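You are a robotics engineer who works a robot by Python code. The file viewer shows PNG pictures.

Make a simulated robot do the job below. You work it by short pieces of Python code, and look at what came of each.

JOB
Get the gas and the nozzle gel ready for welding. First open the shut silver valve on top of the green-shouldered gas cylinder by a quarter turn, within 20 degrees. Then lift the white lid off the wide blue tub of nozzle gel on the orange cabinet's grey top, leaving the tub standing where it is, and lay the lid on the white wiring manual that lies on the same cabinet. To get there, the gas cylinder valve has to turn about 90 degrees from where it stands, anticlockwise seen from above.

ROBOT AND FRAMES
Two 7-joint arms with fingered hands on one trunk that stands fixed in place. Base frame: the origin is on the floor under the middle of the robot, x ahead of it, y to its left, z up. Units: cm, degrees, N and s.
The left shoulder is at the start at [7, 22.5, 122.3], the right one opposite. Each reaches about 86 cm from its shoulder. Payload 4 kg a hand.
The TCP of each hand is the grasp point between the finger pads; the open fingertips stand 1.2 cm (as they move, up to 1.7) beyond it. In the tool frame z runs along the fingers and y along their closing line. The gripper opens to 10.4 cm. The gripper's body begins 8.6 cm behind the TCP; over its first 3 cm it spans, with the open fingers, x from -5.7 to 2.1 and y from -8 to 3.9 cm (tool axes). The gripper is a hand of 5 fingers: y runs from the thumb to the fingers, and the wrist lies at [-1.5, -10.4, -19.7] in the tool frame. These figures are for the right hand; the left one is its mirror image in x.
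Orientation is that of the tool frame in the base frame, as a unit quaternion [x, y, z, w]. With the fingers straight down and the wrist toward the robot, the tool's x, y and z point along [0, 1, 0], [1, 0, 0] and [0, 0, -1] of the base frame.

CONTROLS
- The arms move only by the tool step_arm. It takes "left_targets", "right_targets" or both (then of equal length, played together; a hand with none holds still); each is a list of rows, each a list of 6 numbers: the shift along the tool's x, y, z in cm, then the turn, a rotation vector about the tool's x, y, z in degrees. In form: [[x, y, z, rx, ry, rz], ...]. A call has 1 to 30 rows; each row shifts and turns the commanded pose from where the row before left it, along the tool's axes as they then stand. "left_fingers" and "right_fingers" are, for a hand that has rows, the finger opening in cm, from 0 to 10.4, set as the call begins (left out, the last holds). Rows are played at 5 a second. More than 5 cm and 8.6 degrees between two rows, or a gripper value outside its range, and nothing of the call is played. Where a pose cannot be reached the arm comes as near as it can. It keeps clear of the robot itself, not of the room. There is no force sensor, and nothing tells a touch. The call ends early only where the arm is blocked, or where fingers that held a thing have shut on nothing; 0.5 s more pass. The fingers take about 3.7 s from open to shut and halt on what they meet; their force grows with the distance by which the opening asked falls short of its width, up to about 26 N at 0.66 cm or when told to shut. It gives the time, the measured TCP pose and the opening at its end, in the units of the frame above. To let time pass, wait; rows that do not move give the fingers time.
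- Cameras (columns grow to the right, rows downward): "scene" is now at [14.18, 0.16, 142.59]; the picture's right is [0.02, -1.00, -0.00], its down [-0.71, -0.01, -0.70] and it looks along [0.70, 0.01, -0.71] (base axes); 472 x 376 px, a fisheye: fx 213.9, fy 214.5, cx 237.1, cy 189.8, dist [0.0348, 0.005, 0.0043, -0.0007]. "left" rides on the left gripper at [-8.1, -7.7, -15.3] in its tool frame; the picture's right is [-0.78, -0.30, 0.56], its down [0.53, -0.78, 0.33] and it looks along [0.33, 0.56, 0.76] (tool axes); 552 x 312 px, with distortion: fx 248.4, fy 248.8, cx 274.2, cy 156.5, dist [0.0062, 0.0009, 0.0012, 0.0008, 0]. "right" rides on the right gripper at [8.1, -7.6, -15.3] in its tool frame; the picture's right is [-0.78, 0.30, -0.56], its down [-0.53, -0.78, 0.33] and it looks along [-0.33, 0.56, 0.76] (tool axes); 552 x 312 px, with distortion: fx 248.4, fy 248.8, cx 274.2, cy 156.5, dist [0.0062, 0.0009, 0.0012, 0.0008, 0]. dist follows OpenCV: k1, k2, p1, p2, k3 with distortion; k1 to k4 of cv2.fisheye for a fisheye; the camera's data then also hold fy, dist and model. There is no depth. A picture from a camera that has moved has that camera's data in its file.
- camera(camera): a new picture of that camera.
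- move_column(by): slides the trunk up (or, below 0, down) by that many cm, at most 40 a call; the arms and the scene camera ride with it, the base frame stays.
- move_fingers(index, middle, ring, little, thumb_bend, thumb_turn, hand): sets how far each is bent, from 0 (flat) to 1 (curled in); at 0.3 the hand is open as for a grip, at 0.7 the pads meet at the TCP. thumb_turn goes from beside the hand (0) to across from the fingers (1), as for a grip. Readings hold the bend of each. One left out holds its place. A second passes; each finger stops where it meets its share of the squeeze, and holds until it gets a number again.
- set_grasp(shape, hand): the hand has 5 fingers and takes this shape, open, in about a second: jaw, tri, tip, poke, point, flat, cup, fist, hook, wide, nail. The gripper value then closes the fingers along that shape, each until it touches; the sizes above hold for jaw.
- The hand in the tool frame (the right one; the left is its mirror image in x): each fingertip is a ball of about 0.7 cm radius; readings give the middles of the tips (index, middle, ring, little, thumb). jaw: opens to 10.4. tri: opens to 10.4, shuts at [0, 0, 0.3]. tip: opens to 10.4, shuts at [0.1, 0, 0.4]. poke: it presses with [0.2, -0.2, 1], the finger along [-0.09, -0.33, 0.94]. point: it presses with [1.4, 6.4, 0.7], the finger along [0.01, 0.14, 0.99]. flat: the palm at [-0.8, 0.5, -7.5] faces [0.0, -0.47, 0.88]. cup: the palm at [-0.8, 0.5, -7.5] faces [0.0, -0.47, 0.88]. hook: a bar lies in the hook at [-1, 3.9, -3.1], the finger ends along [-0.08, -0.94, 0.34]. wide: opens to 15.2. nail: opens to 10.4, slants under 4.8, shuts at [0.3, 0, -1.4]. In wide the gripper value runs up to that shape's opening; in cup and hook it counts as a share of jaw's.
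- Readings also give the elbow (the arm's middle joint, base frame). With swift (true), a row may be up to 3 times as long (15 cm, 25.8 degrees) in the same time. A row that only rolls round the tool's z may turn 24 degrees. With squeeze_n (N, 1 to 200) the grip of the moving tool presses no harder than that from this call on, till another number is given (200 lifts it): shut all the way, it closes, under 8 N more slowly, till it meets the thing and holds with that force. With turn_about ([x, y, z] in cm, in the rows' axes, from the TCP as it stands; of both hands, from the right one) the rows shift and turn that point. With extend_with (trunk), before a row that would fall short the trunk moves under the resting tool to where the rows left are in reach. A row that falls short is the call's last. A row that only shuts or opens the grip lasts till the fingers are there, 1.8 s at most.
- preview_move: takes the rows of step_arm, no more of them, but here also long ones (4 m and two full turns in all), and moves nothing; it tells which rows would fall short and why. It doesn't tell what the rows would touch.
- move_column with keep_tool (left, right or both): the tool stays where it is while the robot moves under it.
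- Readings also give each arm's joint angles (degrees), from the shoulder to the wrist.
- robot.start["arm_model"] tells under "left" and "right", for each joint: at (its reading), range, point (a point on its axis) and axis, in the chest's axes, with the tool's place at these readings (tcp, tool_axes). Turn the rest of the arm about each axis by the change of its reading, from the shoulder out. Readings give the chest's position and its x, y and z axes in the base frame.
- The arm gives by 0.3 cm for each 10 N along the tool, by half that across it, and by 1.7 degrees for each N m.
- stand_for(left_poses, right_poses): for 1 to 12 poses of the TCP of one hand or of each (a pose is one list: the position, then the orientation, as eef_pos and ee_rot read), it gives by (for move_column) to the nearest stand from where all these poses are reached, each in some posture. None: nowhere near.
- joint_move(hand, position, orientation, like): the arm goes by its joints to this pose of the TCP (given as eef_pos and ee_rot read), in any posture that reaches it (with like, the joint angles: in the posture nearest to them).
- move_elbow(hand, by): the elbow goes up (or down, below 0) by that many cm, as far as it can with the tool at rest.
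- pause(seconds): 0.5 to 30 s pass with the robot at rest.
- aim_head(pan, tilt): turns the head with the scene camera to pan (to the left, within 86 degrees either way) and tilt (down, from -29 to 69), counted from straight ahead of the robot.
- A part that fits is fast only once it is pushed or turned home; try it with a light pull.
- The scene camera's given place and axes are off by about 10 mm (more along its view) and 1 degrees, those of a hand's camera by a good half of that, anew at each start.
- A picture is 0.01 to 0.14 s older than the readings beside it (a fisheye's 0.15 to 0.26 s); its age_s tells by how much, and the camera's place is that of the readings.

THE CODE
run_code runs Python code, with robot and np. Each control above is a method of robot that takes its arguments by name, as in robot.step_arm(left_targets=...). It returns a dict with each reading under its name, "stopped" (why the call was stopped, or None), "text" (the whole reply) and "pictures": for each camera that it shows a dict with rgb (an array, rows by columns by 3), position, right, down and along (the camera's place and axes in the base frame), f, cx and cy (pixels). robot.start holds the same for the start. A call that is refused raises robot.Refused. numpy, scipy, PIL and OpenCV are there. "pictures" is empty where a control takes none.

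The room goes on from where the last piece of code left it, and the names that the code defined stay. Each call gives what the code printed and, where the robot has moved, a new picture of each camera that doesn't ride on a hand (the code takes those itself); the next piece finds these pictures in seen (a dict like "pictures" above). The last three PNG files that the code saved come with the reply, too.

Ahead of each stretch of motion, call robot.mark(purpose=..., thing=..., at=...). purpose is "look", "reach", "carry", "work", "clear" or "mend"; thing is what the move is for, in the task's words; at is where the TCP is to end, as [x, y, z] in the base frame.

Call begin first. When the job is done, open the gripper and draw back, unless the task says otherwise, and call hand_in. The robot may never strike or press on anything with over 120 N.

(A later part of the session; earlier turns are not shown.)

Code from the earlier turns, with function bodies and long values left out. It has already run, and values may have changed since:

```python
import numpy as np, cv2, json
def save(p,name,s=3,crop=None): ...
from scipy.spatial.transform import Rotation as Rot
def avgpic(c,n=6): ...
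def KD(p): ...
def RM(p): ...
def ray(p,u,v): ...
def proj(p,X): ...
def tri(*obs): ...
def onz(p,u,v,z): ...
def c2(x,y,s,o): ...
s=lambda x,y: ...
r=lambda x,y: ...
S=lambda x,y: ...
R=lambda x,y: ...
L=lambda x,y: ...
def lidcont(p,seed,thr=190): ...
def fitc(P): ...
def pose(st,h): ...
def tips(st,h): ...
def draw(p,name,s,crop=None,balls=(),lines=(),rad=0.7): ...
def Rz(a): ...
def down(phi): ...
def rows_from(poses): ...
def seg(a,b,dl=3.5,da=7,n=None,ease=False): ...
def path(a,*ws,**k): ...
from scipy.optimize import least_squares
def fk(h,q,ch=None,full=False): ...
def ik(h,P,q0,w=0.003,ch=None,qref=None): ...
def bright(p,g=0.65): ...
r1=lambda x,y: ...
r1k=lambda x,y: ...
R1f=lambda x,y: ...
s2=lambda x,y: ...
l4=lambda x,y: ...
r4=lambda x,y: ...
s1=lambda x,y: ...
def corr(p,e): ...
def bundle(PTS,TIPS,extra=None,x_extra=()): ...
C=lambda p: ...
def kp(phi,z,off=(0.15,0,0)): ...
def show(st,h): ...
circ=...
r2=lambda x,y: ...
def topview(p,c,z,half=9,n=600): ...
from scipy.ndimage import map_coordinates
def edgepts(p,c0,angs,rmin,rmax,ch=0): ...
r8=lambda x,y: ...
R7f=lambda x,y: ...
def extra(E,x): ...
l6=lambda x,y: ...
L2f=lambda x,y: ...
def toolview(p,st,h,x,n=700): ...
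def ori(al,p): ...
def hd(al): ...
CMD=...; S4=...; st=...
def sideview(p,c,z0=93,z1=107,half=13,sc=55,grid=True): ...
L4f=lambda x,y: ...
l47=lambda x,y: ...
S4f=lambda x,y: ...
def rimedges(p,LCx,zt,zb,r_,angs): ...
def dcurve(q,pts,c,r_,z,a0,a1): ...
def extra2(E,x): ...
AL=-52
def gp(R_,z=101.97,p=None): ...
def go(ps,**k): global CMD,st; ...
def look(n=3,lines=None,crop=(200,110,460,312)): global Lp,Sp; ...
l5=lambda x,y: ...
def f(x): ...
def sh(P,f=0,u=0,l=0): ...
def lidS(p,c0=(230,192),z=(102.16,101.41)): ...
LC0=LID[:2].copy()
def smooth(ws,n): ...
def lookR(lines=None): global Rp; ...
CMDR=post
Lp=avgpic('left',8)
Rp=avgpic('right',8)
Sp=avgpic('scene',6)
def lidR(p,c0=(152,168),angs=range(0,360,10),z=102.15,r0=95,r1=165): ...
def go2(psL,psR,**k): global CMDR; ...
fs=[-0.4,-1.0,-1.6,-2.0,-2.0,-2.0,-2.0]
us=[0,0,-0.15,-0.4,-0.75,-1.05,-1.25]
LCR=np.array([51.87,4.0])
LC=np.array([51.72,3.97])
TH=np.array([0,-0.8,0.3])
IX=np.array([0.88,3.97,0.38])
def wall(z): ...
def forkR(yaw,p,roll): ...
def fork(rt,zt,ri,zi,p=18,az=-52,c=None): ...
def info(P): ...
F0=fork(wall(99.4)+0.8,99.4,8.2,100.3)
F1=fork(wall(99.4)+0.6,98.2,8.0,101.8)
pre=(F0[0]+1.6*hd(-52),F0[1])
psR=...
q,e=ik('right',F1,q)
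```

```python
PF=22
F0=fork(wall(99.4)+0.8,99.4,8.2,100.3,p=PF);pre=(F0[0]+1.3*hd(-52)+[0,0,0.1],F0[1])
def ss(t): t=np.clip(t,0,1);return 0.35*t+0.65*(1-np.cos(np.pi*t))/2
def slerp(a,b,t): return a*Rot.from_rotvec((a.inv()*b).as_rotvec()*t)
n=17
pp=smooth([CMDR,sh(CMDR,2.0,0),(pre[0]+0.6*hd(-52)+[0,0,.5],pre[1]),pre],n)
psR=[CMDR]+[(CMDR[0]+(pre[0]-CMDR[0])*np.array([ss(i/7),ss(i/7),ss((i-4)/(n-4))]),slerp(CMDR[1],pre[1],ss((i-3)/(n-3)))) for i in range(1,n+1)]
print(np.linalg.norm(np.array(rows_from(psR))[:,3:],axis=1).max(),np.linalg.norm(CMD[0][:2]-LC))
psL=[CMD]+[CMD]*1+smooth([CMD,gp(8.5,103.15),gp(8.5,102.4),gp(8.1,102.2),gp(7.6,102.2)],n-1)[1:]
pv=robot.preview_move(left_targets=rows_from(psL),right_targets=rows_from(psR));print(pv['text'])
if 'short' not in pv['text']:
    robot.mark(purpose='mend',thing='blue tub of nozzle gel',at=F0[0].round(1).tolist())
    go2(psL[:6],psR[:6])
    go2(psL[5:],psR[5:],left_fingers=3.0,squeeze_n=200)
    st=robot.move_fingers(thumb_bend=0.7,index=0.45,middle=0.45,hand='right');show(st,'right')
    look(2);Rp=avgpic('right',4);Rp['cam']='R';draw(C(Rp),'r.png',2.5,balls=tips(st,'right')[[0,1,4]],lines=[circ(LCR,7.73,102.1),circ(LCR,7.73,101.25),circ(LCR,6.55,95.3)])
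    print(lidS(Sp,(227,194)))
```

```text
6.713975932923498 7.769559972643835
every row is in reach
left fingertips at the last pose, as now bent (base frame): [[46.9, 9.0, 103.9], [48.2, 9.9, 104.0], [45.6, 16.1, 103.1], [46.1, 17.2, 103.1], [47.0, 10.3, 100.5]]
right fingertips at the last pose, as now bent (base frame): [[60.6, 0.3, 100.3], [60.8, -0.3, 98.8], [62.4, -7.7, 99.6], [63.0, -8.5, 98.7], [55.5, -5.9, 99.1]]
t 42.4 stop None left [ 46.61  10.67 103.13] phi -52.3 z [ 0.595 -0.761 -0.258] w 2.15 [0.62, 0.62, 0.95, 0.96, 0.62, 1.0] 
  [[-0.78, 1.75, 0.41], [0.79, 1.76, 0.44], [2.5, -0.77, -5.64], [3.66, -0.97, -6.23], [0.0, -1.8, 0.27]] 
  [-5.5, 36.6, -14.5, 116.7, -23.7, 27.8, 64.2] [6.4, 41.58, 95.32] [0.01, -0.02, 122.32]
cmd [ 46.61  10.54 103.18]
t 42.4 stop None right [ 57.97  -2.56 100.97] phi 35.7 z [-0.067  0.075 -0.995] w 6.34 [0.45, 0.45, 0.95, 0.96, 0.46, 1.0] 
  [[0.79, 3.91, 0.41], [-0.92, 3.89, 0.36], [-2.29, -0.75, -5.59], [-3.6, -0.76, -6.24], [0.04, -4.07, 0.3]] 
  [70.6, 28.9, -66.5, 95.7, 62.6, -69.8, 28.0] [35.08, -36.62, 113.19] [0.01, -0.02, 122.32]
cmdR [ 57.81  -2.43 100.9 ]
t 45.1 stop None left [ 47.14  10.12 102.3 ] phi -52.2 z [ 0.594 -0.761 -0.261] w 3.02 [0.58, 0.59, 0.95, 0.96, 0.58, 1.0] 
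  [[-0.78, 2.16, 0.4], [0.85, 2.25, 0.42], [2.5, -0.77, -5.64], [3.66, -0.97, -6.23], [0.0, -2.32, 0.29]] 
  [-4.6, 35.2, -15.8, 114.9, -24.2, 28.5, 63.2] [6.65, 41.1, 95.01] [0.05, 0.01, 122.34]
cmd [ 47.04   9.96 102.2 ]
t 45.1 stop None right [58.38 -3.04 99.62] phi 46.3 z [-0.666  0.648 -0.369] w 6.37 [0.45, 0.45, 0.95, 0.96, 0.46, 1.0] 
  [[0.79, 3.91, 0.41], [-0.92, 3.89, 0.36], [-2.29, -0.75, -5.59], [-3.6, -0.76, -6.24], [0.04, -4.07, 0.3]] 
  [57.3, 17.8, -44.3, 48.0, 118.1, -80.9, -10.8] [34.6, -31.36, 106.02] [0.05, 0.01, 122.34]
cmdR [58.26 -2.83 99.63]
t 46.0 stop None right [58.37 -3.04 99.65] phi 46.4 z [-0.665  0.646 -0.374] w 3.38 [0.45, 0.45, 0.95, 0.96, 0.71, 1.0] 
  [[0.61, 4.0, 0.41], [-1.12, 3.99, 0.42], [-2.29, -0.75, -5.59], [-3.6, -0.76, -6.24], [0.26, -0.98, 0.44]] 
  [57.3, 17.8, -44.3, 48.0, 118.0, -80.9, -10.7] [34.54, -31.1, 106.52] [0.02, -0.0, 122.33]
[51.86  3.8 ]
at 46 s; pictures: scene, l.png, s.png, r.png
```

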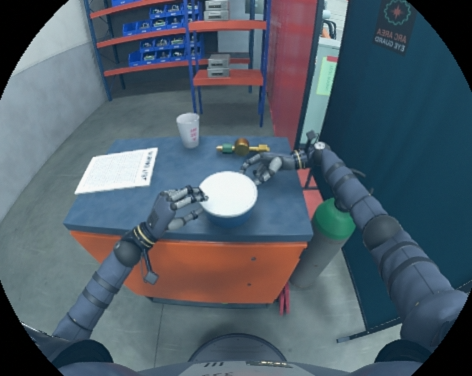

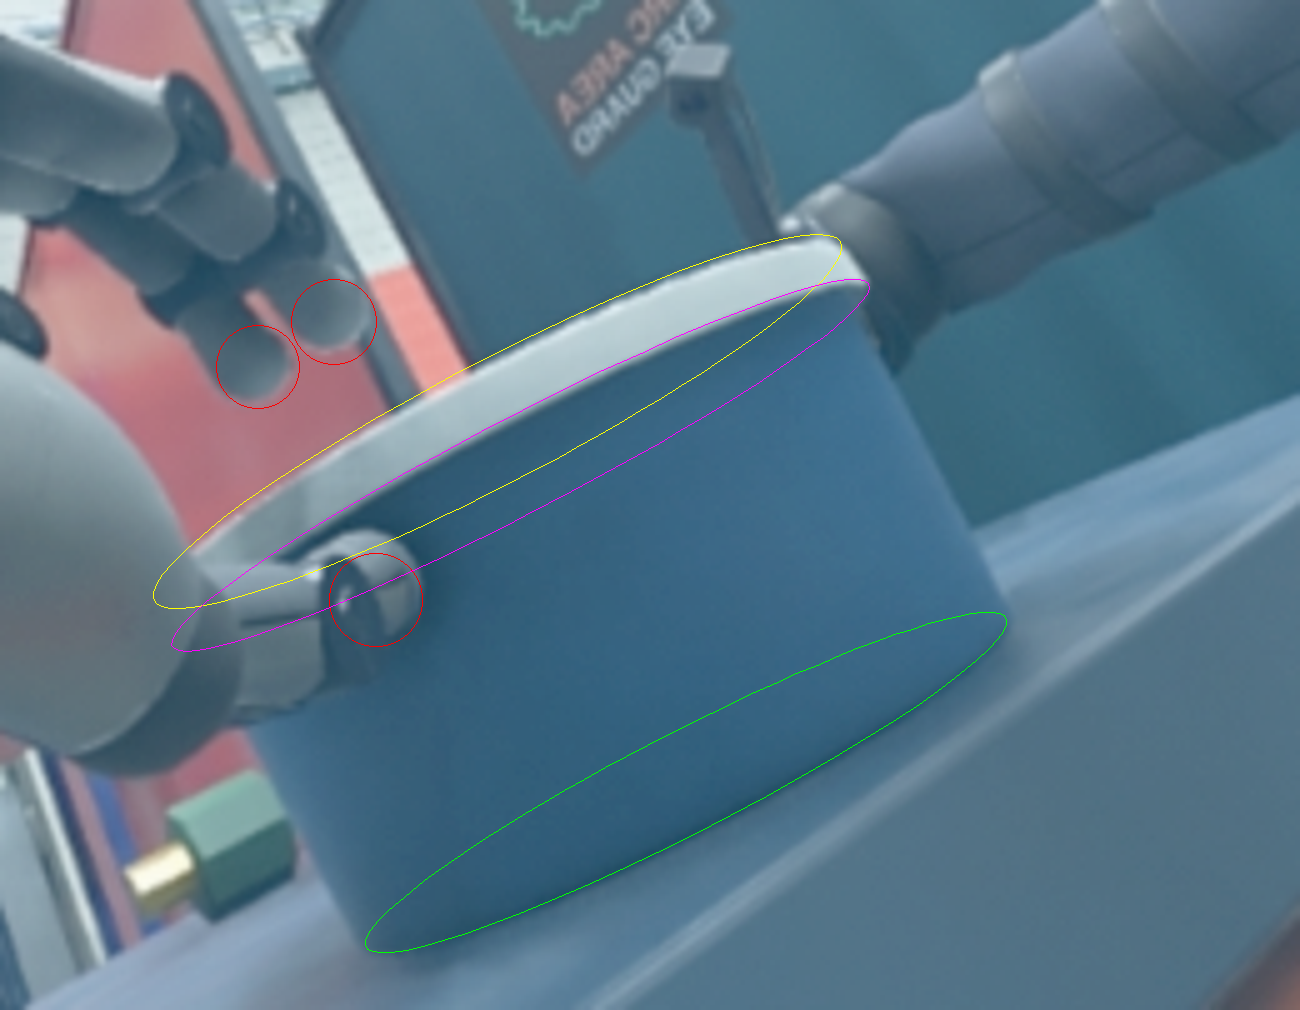

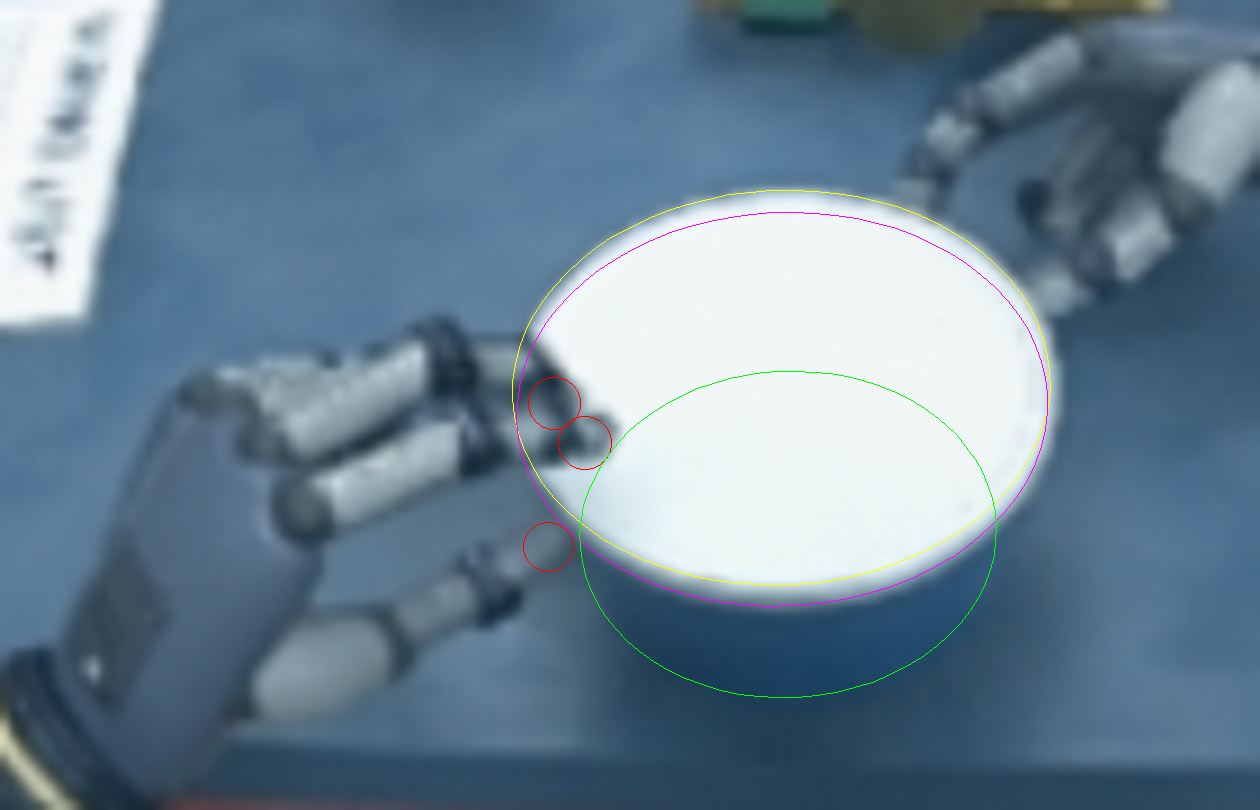

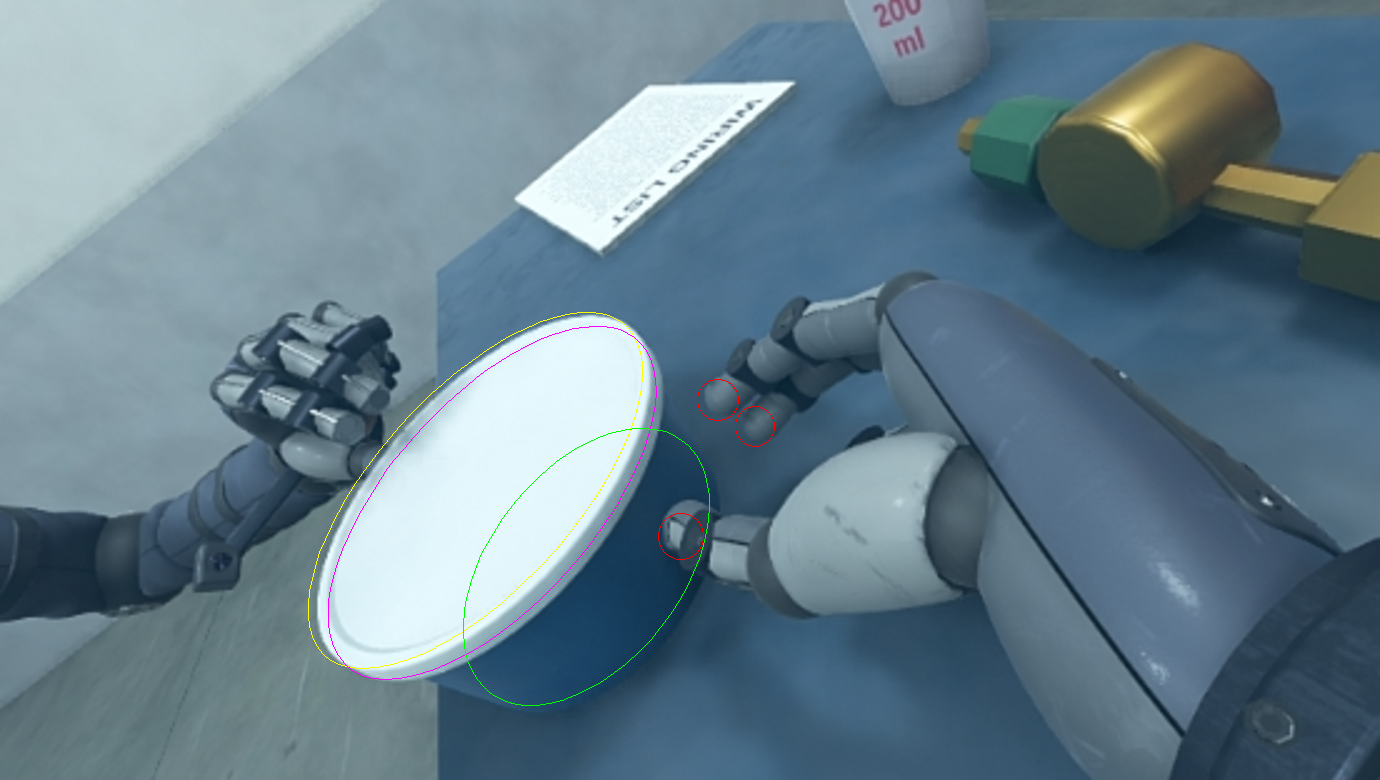

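```python
def fitlid(p,c,zt,n0=(0,0),free_tilt=False,t=0.8,iters=3,win=9,verbose=True,skip=None):
    # silhouette of a short cylinder (top centre c,zt), bright on dark
    q=C(p);g=p['rgb'][:,:,0].astype(float);H,W=g.shape
    x=np.array([c[0],c[1],zt,n0[0],n0[1]],float)
    def pts(x,ang,lev):
        R_=Rot.from_rotvec([x[3],x[4],0],degrees=True)
        return x[:3]+R_.apply(np.c_[7.73*np.cos(ang),7.73*np.sin(ang),-t*lev])
    A=np.tile(np.linspace(0,2*np.pi,72,endpoint=False),2);Lv=np.repeat([0,1.],72)
    for it in range(iters):
        uv=proj(q,pts(x,A,Lv));idx=cv2.convexHull(uv.astype(np.float32),returnPoints=False)[:,0];cen=uv.mean(0);O=[]
        for i in idx:
            d=proj(q,pts(x,A[i:i+1]+.01,Lv[i:i+1]))[0]-uv[i];nn=np.array([d[1],-d[0]])/np.linalg.norm(d);nn*=np.sign(nn@(uv[i]-cen))
            w=win if it==0 else 3.5
            s_=np.arange(-w,w,0.1);P=uv[i]+s_[:,None]*nn
            if P.min()<1 or P[:,0].max()>W-2 or P[:,1].max()>H-2: continue
            pr=map_coordinates(g,[P[:,1],P[:,0]],order=1);d=np.convolve(np.gradient(pr),np.ones(9)/9,'same');j=np.argmin(d)
            if d[j]<-2.5: O.append((A[i],Lv[i],*P[j],*nn))
        O=np.array(O)
        def f(y):
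            r=((proj(q,pts(y,O[:,0],O[:,1]))-O[:,2:4])*O[:,4:6]).sum(1)
            return np.r_[r,(y[3:]-n0)*(0.01 if free_tilt else 20)]
        so=least_squares(f,x,loss='cauchy',f_scale=2. if it==0 else 0.5);x=so.x
    if verbose: print('lid fit',x.round(2),len(O),np.median(np.abs(so.fun)).round(2))
    return x
x=fitlid(Rp,LCR,102.1);fitlid(Sp,LC,102.1)
T=tips(st,'right');print(np.linalg.norm(T[:,:2]-x[:2],axis=1).round(2),T[:,2].round(2))
print(pose(st,'right')[1].inv().apply(Rp['position']-pose(st,'right')[0]))
draw(bright(C(Rp)),'r.png',8,(220,120,360,260),balls=tips(st,'right')[[0,1,4]],lines=[circ(x,7.73,x[2]),circ(x,7.73,x[2]-.8),circ(x,6.55,95.2)])
R10=Rp;R10f=lambda x_,y_:(C(R10),)+c2(x_,y_,2.5,(0,0))
for a_,b_ in [((515,199),(226,581)),((602,251),(449,558)),((794,83),(472,444)),((648,85),(279,473))]:
    print(tri(R10f(*a_),(C(S4),)+c2(*b_,3,(0,0))))
print((pose(st,'right')[1]*CMDR[1].inv()).as_rotvec(degrees=True))
```

```text
lid fit [5.1980e+01 3.9800e+00 1.0182e+02 3.6000e-01 1.0000e-02] 74 0.12
lid fit [ 52.23   3.78 101.84   0.     0.  ] 70 0.21
[ 9.46 10.07 15.58 16.66  9.12] [100.16  98.55  99.6   98.63  99.7 ]
[  8.12062538  -7.54523665 -15.11136484]
(array([55.58, 58.99, 95.75]), [np.float64(0.0), np.float64(0.0)])
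(array([60.2 , 29.96, 95.44]), [np.float64(0.12), np.float64(0.12)])
(array([80.74, 33.33, 95.72]), [np.float64(0.09), np.float64(0.09)])
(array([76.09, 62.39, 95.86]), [np.float64(0.08), np.float64(0.08)])
[ 0.01653057  0.06682713 -0.11776792]
at 46 s; pictures: r.png
```

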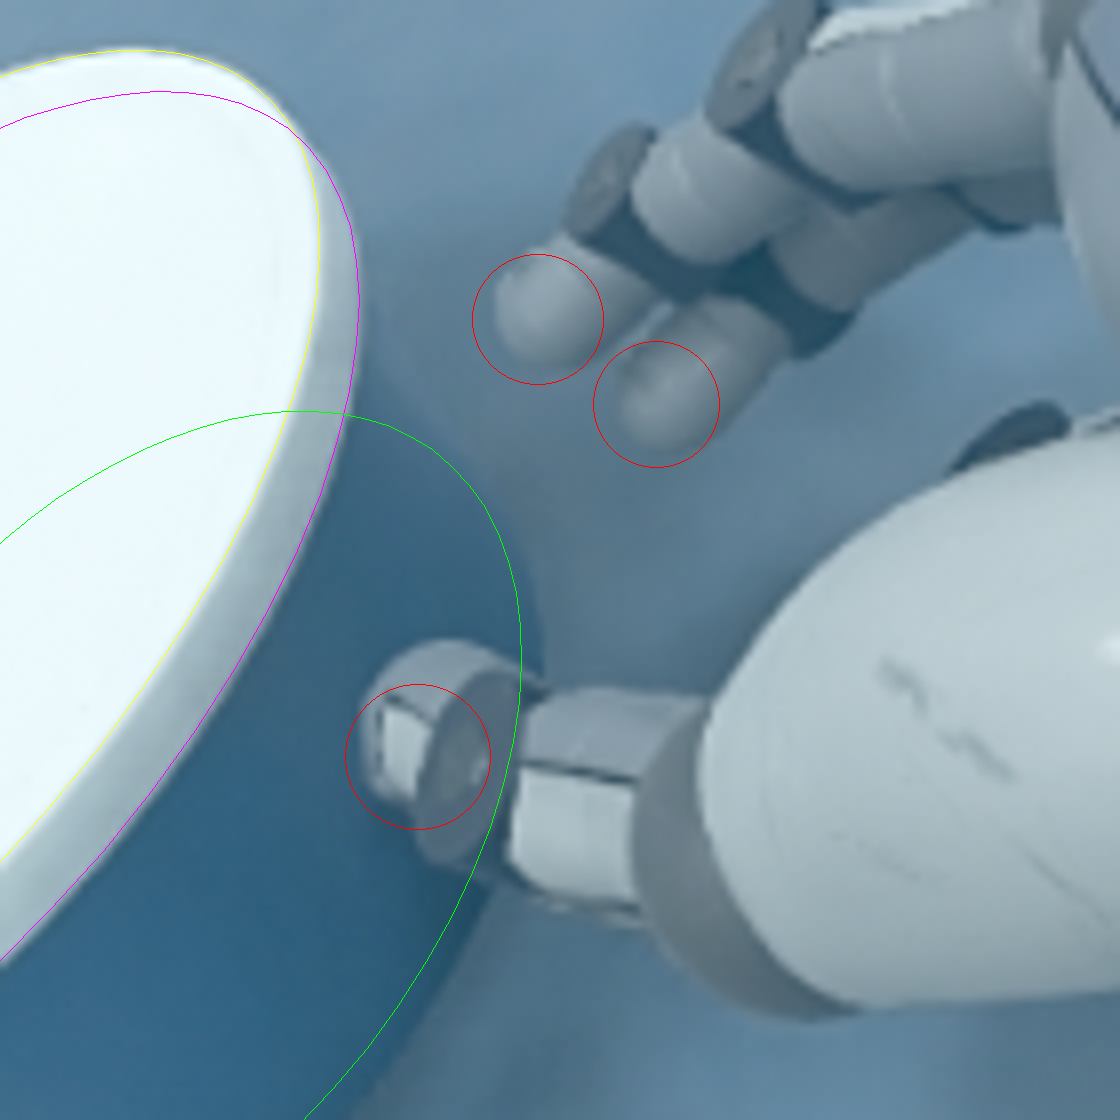

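```python
np.set_printoptions(suppress=True)
OFFR=np.array([0.11,-0.19,0.02]);OFFL=np.array([0.03,0.2,0.1])
LCm=np.array([51.93,3.93]);LCR=LCm-OFFR[:2]
TH=np.array([0.15,-0.75,0.3]);IX=np.array([0.61,4.0,0.3])
def push(P,d): return (P[0]-d*hd(-52),P[1])
F0=fork(7.65,99.3,7.97,100.1,p=PF)
robot.mark(purpose='work',thing='blue tub of nozzle gel',at=F0[0].round(1).tolist())
psR=path(CMDR,push(F0,-0.25),n=4)+[push(F0,d) for d in (0.1,0.4,0.6)]
L_0=CMD
psL=[CMD]*5+[sh(CMD,d) for d in (0.25,0.5,0.7)]
go2(psL,psR)
def look2(crop=(200,110,380,290),fit=True):
    global Rp,Lp,Sp
    Rp=avgpic('right',2);Rp['cam']='R';Lp=avgpic('left',2);Lp['cam']='L';Sp=avgpic('scene',2);Sp['cam']='S'
    for h,c_,o in [('left',CMD,OFFL),('right',CMDR,OFFR)]:
        d=pose(st,h)[0]-c_[0]-o;print(h,'defl fwd/left/up',np.round([d@hd(AL),d@hd(AL+90),d[2]],2),(pose(st,h)[1]*c_[1].inv()).as_rotvec(degrees=True).round(1))
    x=fitlid(Rp,LCm,101.9,free_tilt=True) if fit else LCm
    for h in ['left','right']:
        T=tips(st,h)[[0,1,4]];D=T[:,:2]-x[:2];print(h,'rad',np.linalg.norm(D,axis=1).round(2),'z',T[:,2].round(2),'az',np.degrees(np.arctan2(D[:,1],D[:,0])).round(0))
    draw(bright(C(Rp)),'r.png',6,crop,lines=[circ(LCm,7.73,101.0),circ(LCm,6.55,95.0)])
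    draw(bright(C(Lp)),'l.png',4.5,(200,110,460,312),lines=[circ(LC,7.73,101.3),circ(LC,6.55,95.2)])
    draw(C(Sp),'s.png',8,(150,140,300,240))
look2()
```

```text
t 47.8 stop None left [ 47.33   9.95 102.39] phi -52.3 z [ 0.59  -0.761 -0.269] w 3.03 [0.58, 0.59, 0.95, 0.96, 0.58, 1.0] 
  [[-0.78, 2.16, 0.4], [0.85, 2.25, 0.42], [2.5, -0.77, -5.64], [3.66, -0.97, -6.23], [0.02, -2.4, 0.31]] 
  [-3.8, 35.7, -16.5, 115.0, -24.3, 27.6, 63.7] [7.21, 41.33, 95.29] [-0.04, -0.1, 122.22]
cmd [ 47.47   9.41 102.2 ]
t 47.8 stop None right [57.29 -1.66 99.46] phi 49.3 z [-0.684  0.626 -0.373] w 2.89 [0.44, 0.45, 0.95, 0.96, 0.75, 1.0] 
  [[0.67, 4.09, 0.42], [-1.12, 3.99, 0.42], [-2.29, -0.75, -5.59], [-3.6, -0.76, -6.24], [-0.12, -0.32, -0.14]] 
  [56.5, 16.0, -43.6, 47.7, 118.5, -82.1, -14.3] [34.4, -30.09, 106.02] [-0.04, -0.1, 122.22]
cmdR [56.9  -1.08 99.33]
left defl fwd/left/up [-0.38  0.08  0.09] [ 0.5  0.4 -0.2]
right defl fwd/left/up [ 0.48 -0.02  0.11] [-0.1  0.2 -0.4]
lid fit [ 52.3    4.37 101.75   0.39   0.18] 73 0.14
left rad [6.61 6.45 7.82] z [104.36 104.44 100.  ] az [139. 125. 131.]
right rad [7.58 8.22 8.06] z [100.23  98.57  99.38] az [-20. -21. -52.]
at 48 s; pictures: scene, r.png, l.png, s.png
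```

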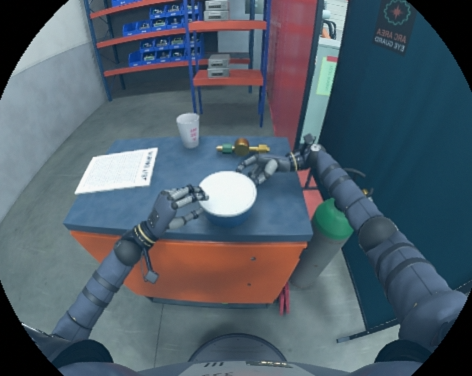

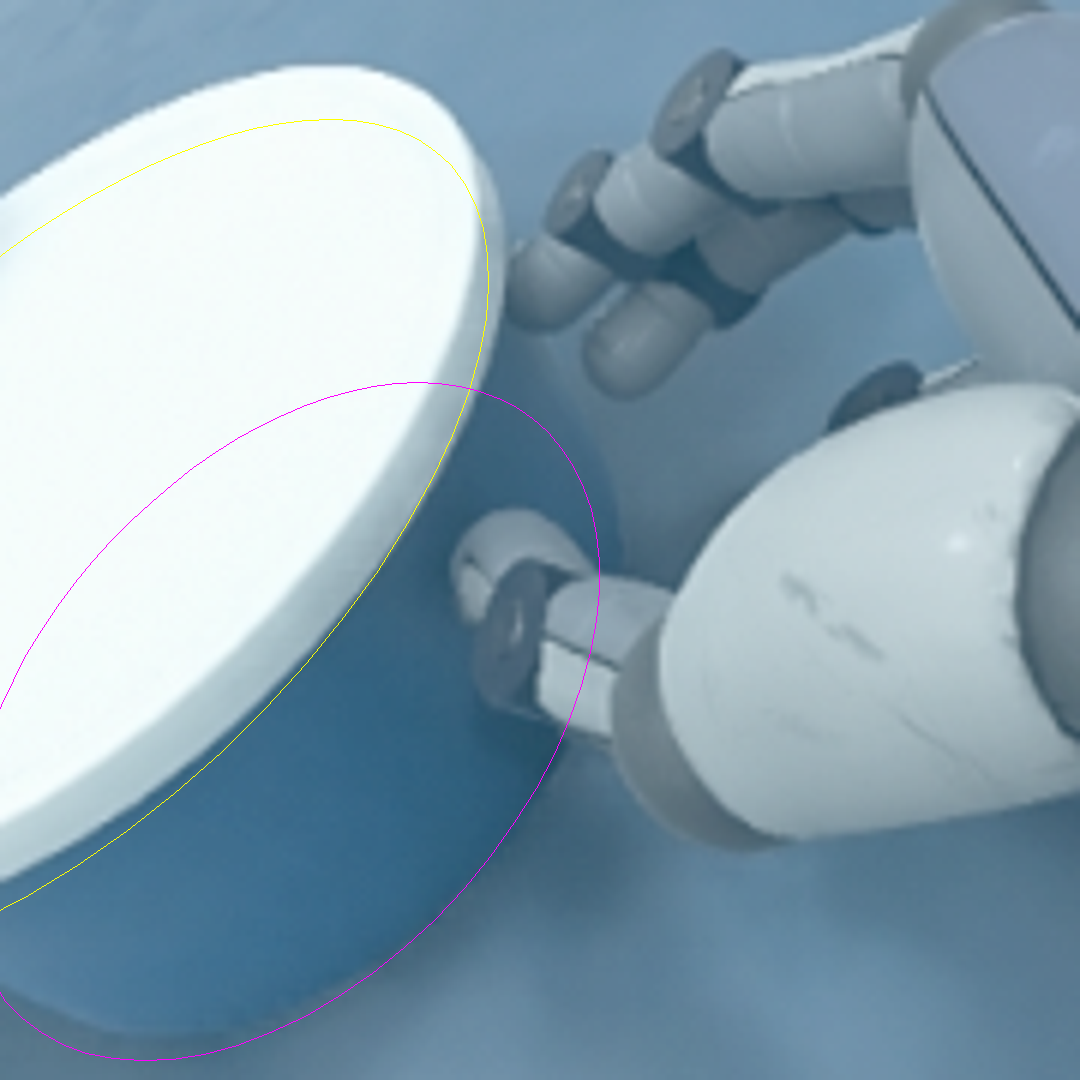

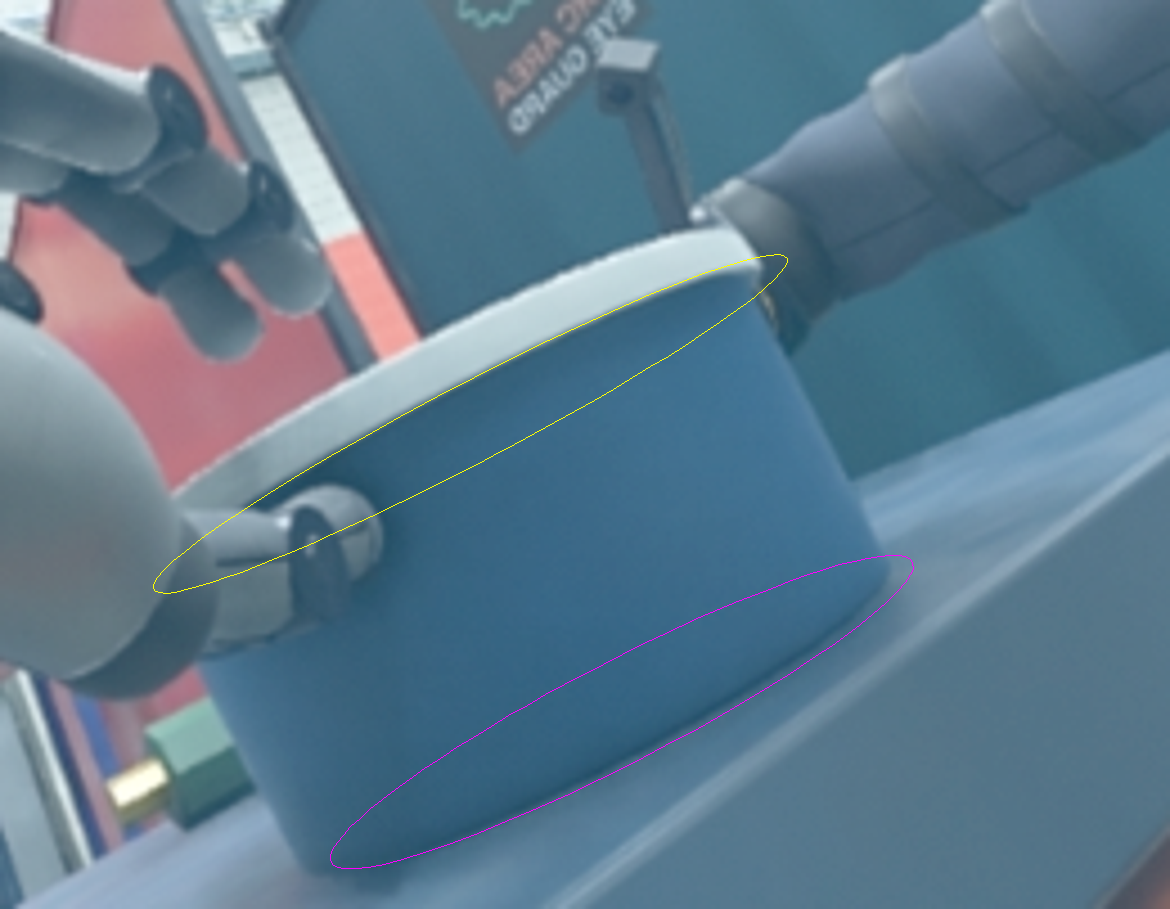

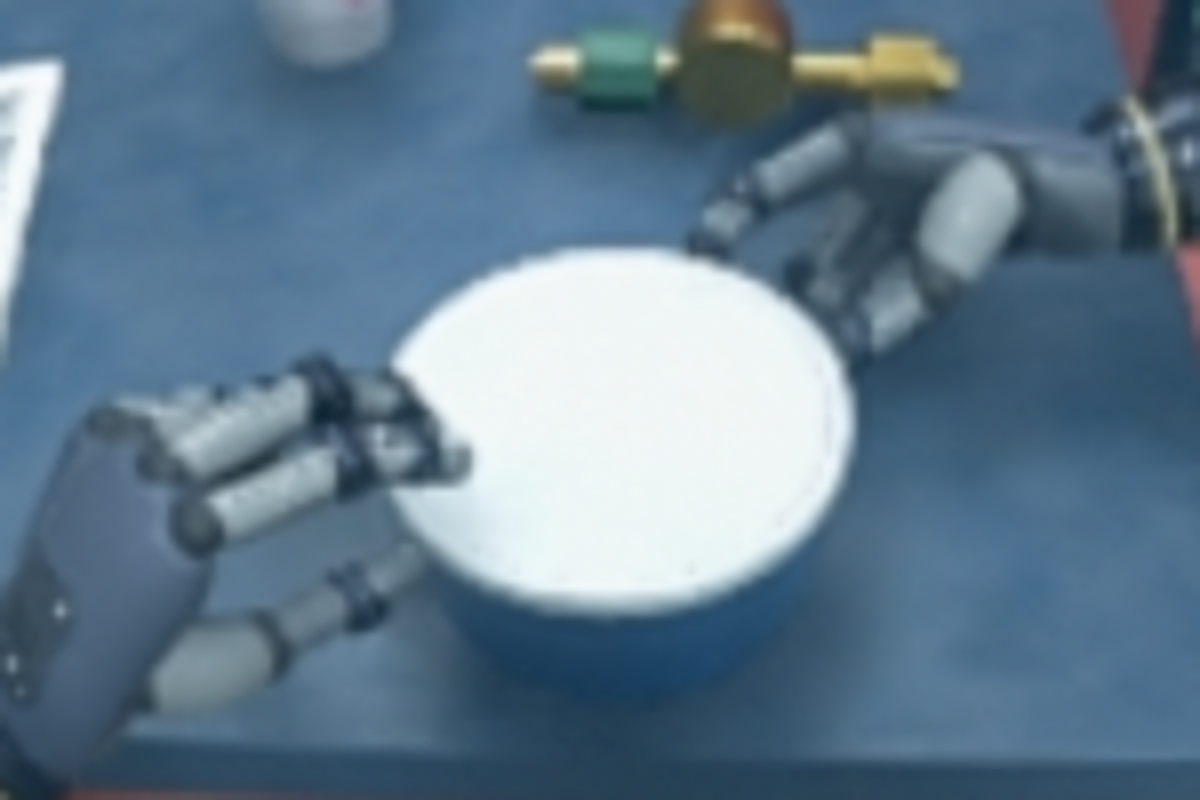

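```python
LCm=np.array([52.25,4.35]);LCR=LCm-OFFR[:2];LC=np.array([52.15,4.35])
def nom(P):
    T=P[0]+P[1].apply(TH);I=P[0]+P[1].apply(IX);d=T[:2]-LCR
    return np.array([np.linalg.norm(d),T[2],np.linalg.norm(I[:2]-LCR),I[2],np.degrees(np.arctan2(d[1],d[0]))])
def pry(d,dl,n):
    n0=nom(CMDR);print(n0.round(2))
    psR=[CMDR]
    for t in np.arange(1,n+1)/n:
        v=n0+np.array(d)*np.array([min(1,2*t),t,t,t,t]);psR.append(fork(*v[:4],p=PF,az=v[4]))
    go2([CMD]+[sh(CMD,*(np.array(dl)*min(1,2*t))) for t in np.arange(1,n+1)/n],psR)
robot.mark(purpose='work',thing='white lid of the nozzle gel tub',at=CMDR[0].round(1).tolist())
pry([-0.45,-0.8,-0.05,0.9,0],[0.2,-0.3],8)
look2()
```

```text
[  7.2   99.3    7.3  100.1  -56.07]
t 50.0 stop None left [ 47.28  10.02 102.02] phi -52.5 z [ 0.592 -0.758 -0.273] w 2.78 [0.58, 0.59, 0.95, 0.96, 0.6, 1.0] 
  [[-0.78, 2.16, 0.4], [0.85, 2.25, 0.42], [2.5, -0.77, -5.64], [3.66, -0.97, -6.23], [0.01, -2.19, 0.31]] 
  [-3.9, 36.0, -16.7, 114.9, -24.4, 27.6, 63.7] [6.86, 41.3, 95.34] [-0.04, 0.04, 122.27]
cmd [ 47.6    9.25 101.9 ]
t 50.0 stop None right [57.4  -1.9  99.28] phi 40.1 z [-0.445  0.814 -0.372] w 3.18 [0.45, 0.45, 0.95, 0.96, 0.65, 1.0] 
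  [[0.56, 4.02, 0.38], [-1.12, 3.99, 0.42], [-2.29, -0.75, -5.59], [-3.6, -0.76, -6.24], [0.22, -0.76, 0.02]] 
  [43.9, 19.4, -34.4, 60.9, 123.2, -69.1, -31.4] [29.89, -32.5, 100.65] [-0.04, 0.04, 122.27]
cmdR [56.64 -0.87 98.83]
left defl fwd/left/up [-0.66  0.08  0.02] [ 0.8  0.4 -0. ]
right defl fwd/left/up [ 1.06 -0.    0.43] [-0.   0.4 -1.1]
lid fit [ 52.16   4.25 101.87   0.36   0.05] 63 0.17
left rad [6.67 6.56 7.86] z [103.99 104.07  99.83] az [137. 123. 130.]
right rad [8.27 9.16 8.  ] z [101.38  99.98  99.12] az [-25. -23. -55.]
at 50 s; pictures: scene, r.png, l.png, s.png
```

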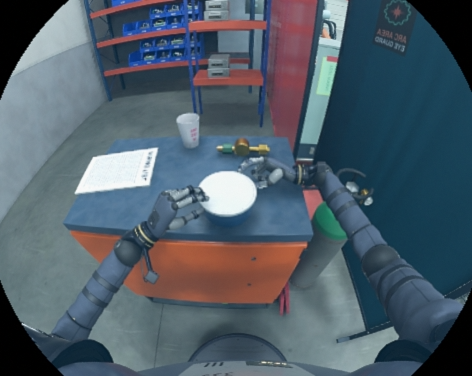

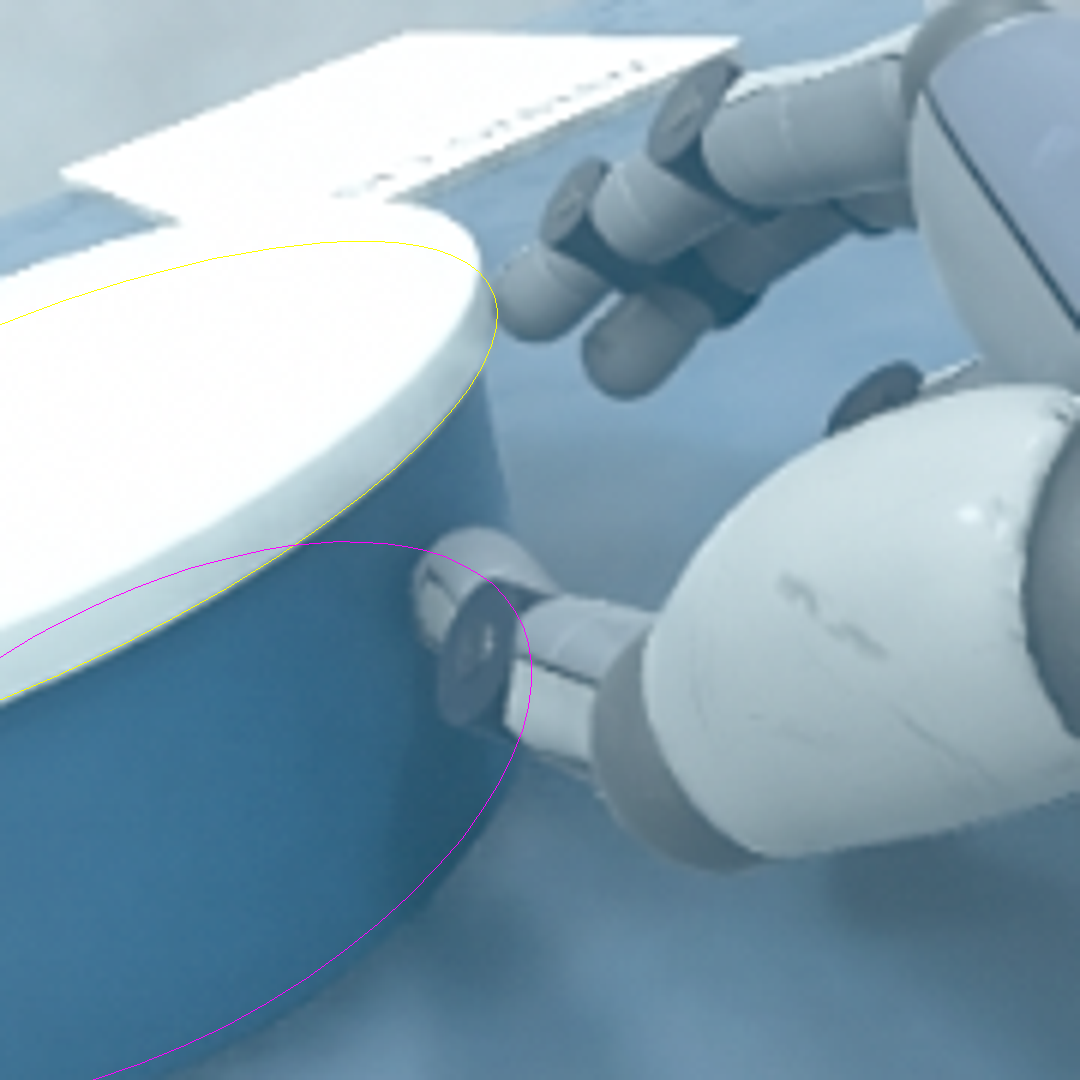

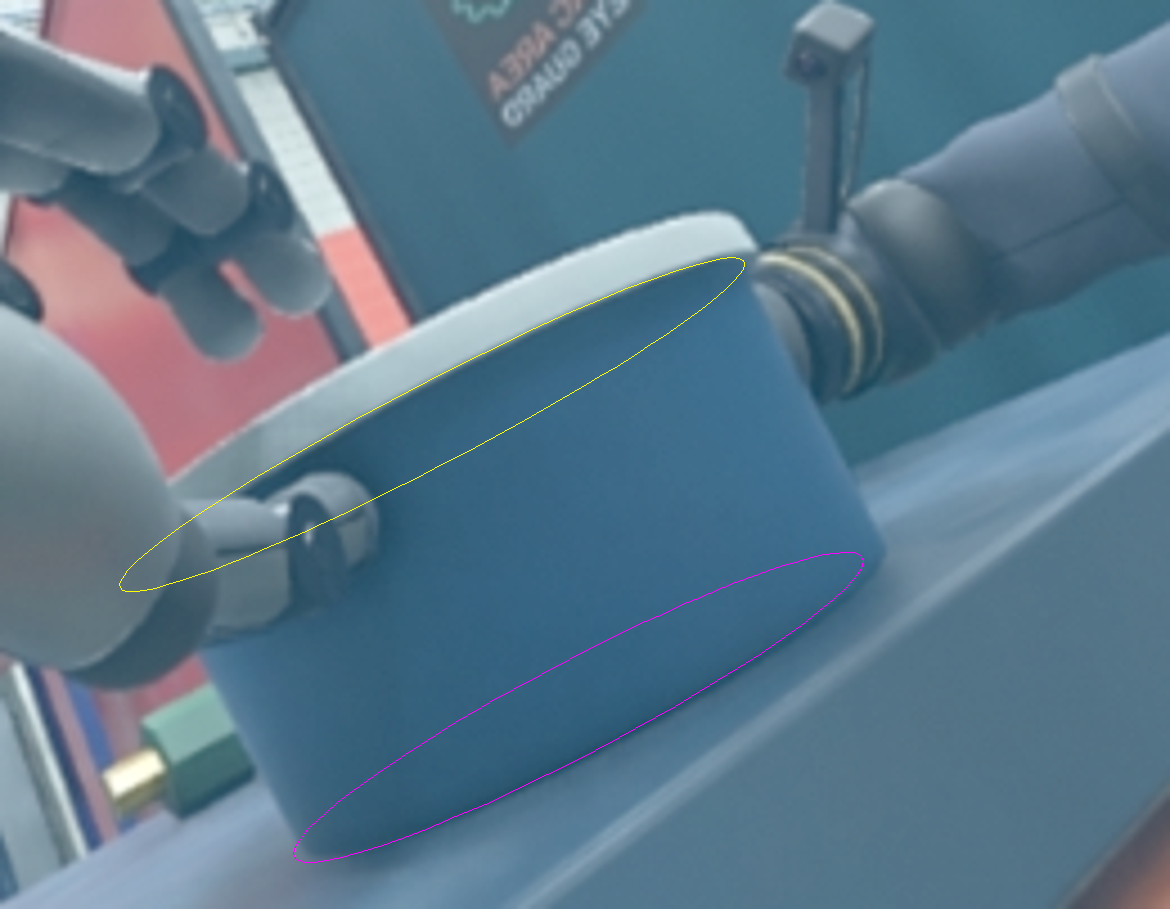

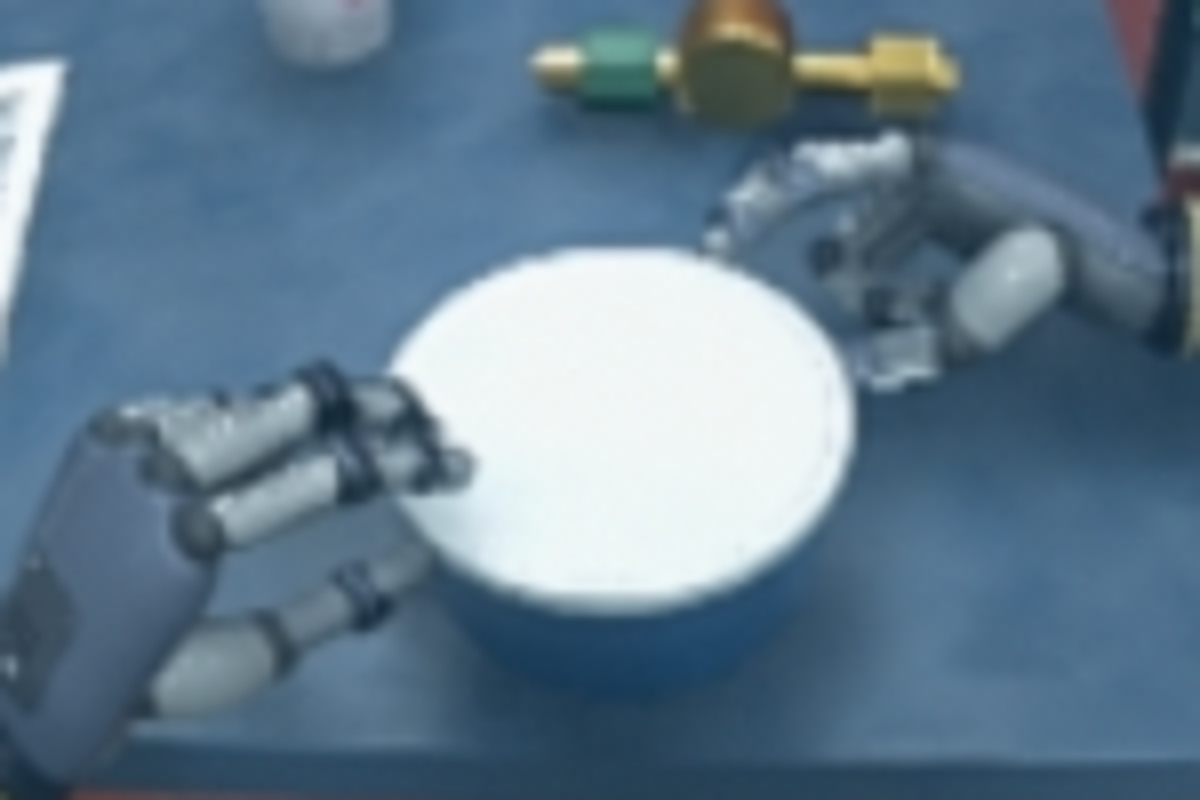

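```python
def pry2(ds):
    n0=nom(CMDR);psR=[CMDR]
    for d in ds:
        v=n0+np.array(d);psR.append(fork(*v[:4],p=PF,az=v[4]))
    print(v.round(2))
    global st
    st=robot.step_arm(right_targets=rows_from(psR));globals()['CMDR']=psR[-1];show(st,'right');print(st['left_fingertips'][4])
robot.mark(purpose='mend',thing='white lid of the nozzle gel tub',at=CMDR[0].round(1).tolist())
pry2([[0,0,0.03,-0.35,0],[0,0,0,-0.75,0],[0,0,-0.15,-1.05,0],[0,0,-0.4,-1.15,0],[0,0,-0.58,-1.15,0]])
look2()
```

```text
[  6.75  98.5    6.67  99.85 -56.07]
t 51.6 stop None right [57.28 -1.55 98.96] phi 52.1 z [-0.685  0.628 -0.371] w 3.38 [0.45, 0.45, 0.95, 0.96, 0.65, 1.0] 
  [[0.56, 4.02, 0.38], [-1.12, 3.99, 0.42], [-2.29, -0.75, -5.59], [-3.6, -0.76, -6.24], [0.22, -0.91, 0.14]] 
  [56.8, 13.4, -42.0, 41.4, 120.9, -85.5, -24.5] [34.81, -28.97, 105.77] [-0.06, 0.0, 122.26]
[0.01, -2.29, 0.35]
left defl fwd/left/up [-0.65  0.03  0.07] [ 0.7  0.4 -0.2]
right defl fwd/left/up [0.87 0.01 0.32] [ 0.2  0.2 -0.5]
lid fit [ 52.19   4.14 101.88   0.36   0.05] 70 0.11
left rad [6.75 6.64 7.93] z [104.04 104.12  99.77] az [137. 123. 130.]
right rad [7.39 8.05 7.65] z [100.12  98.57  98.93] az [-18. -18. -55.]
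at 52 s; pictures: scene, r.png, l.png, s.png
```

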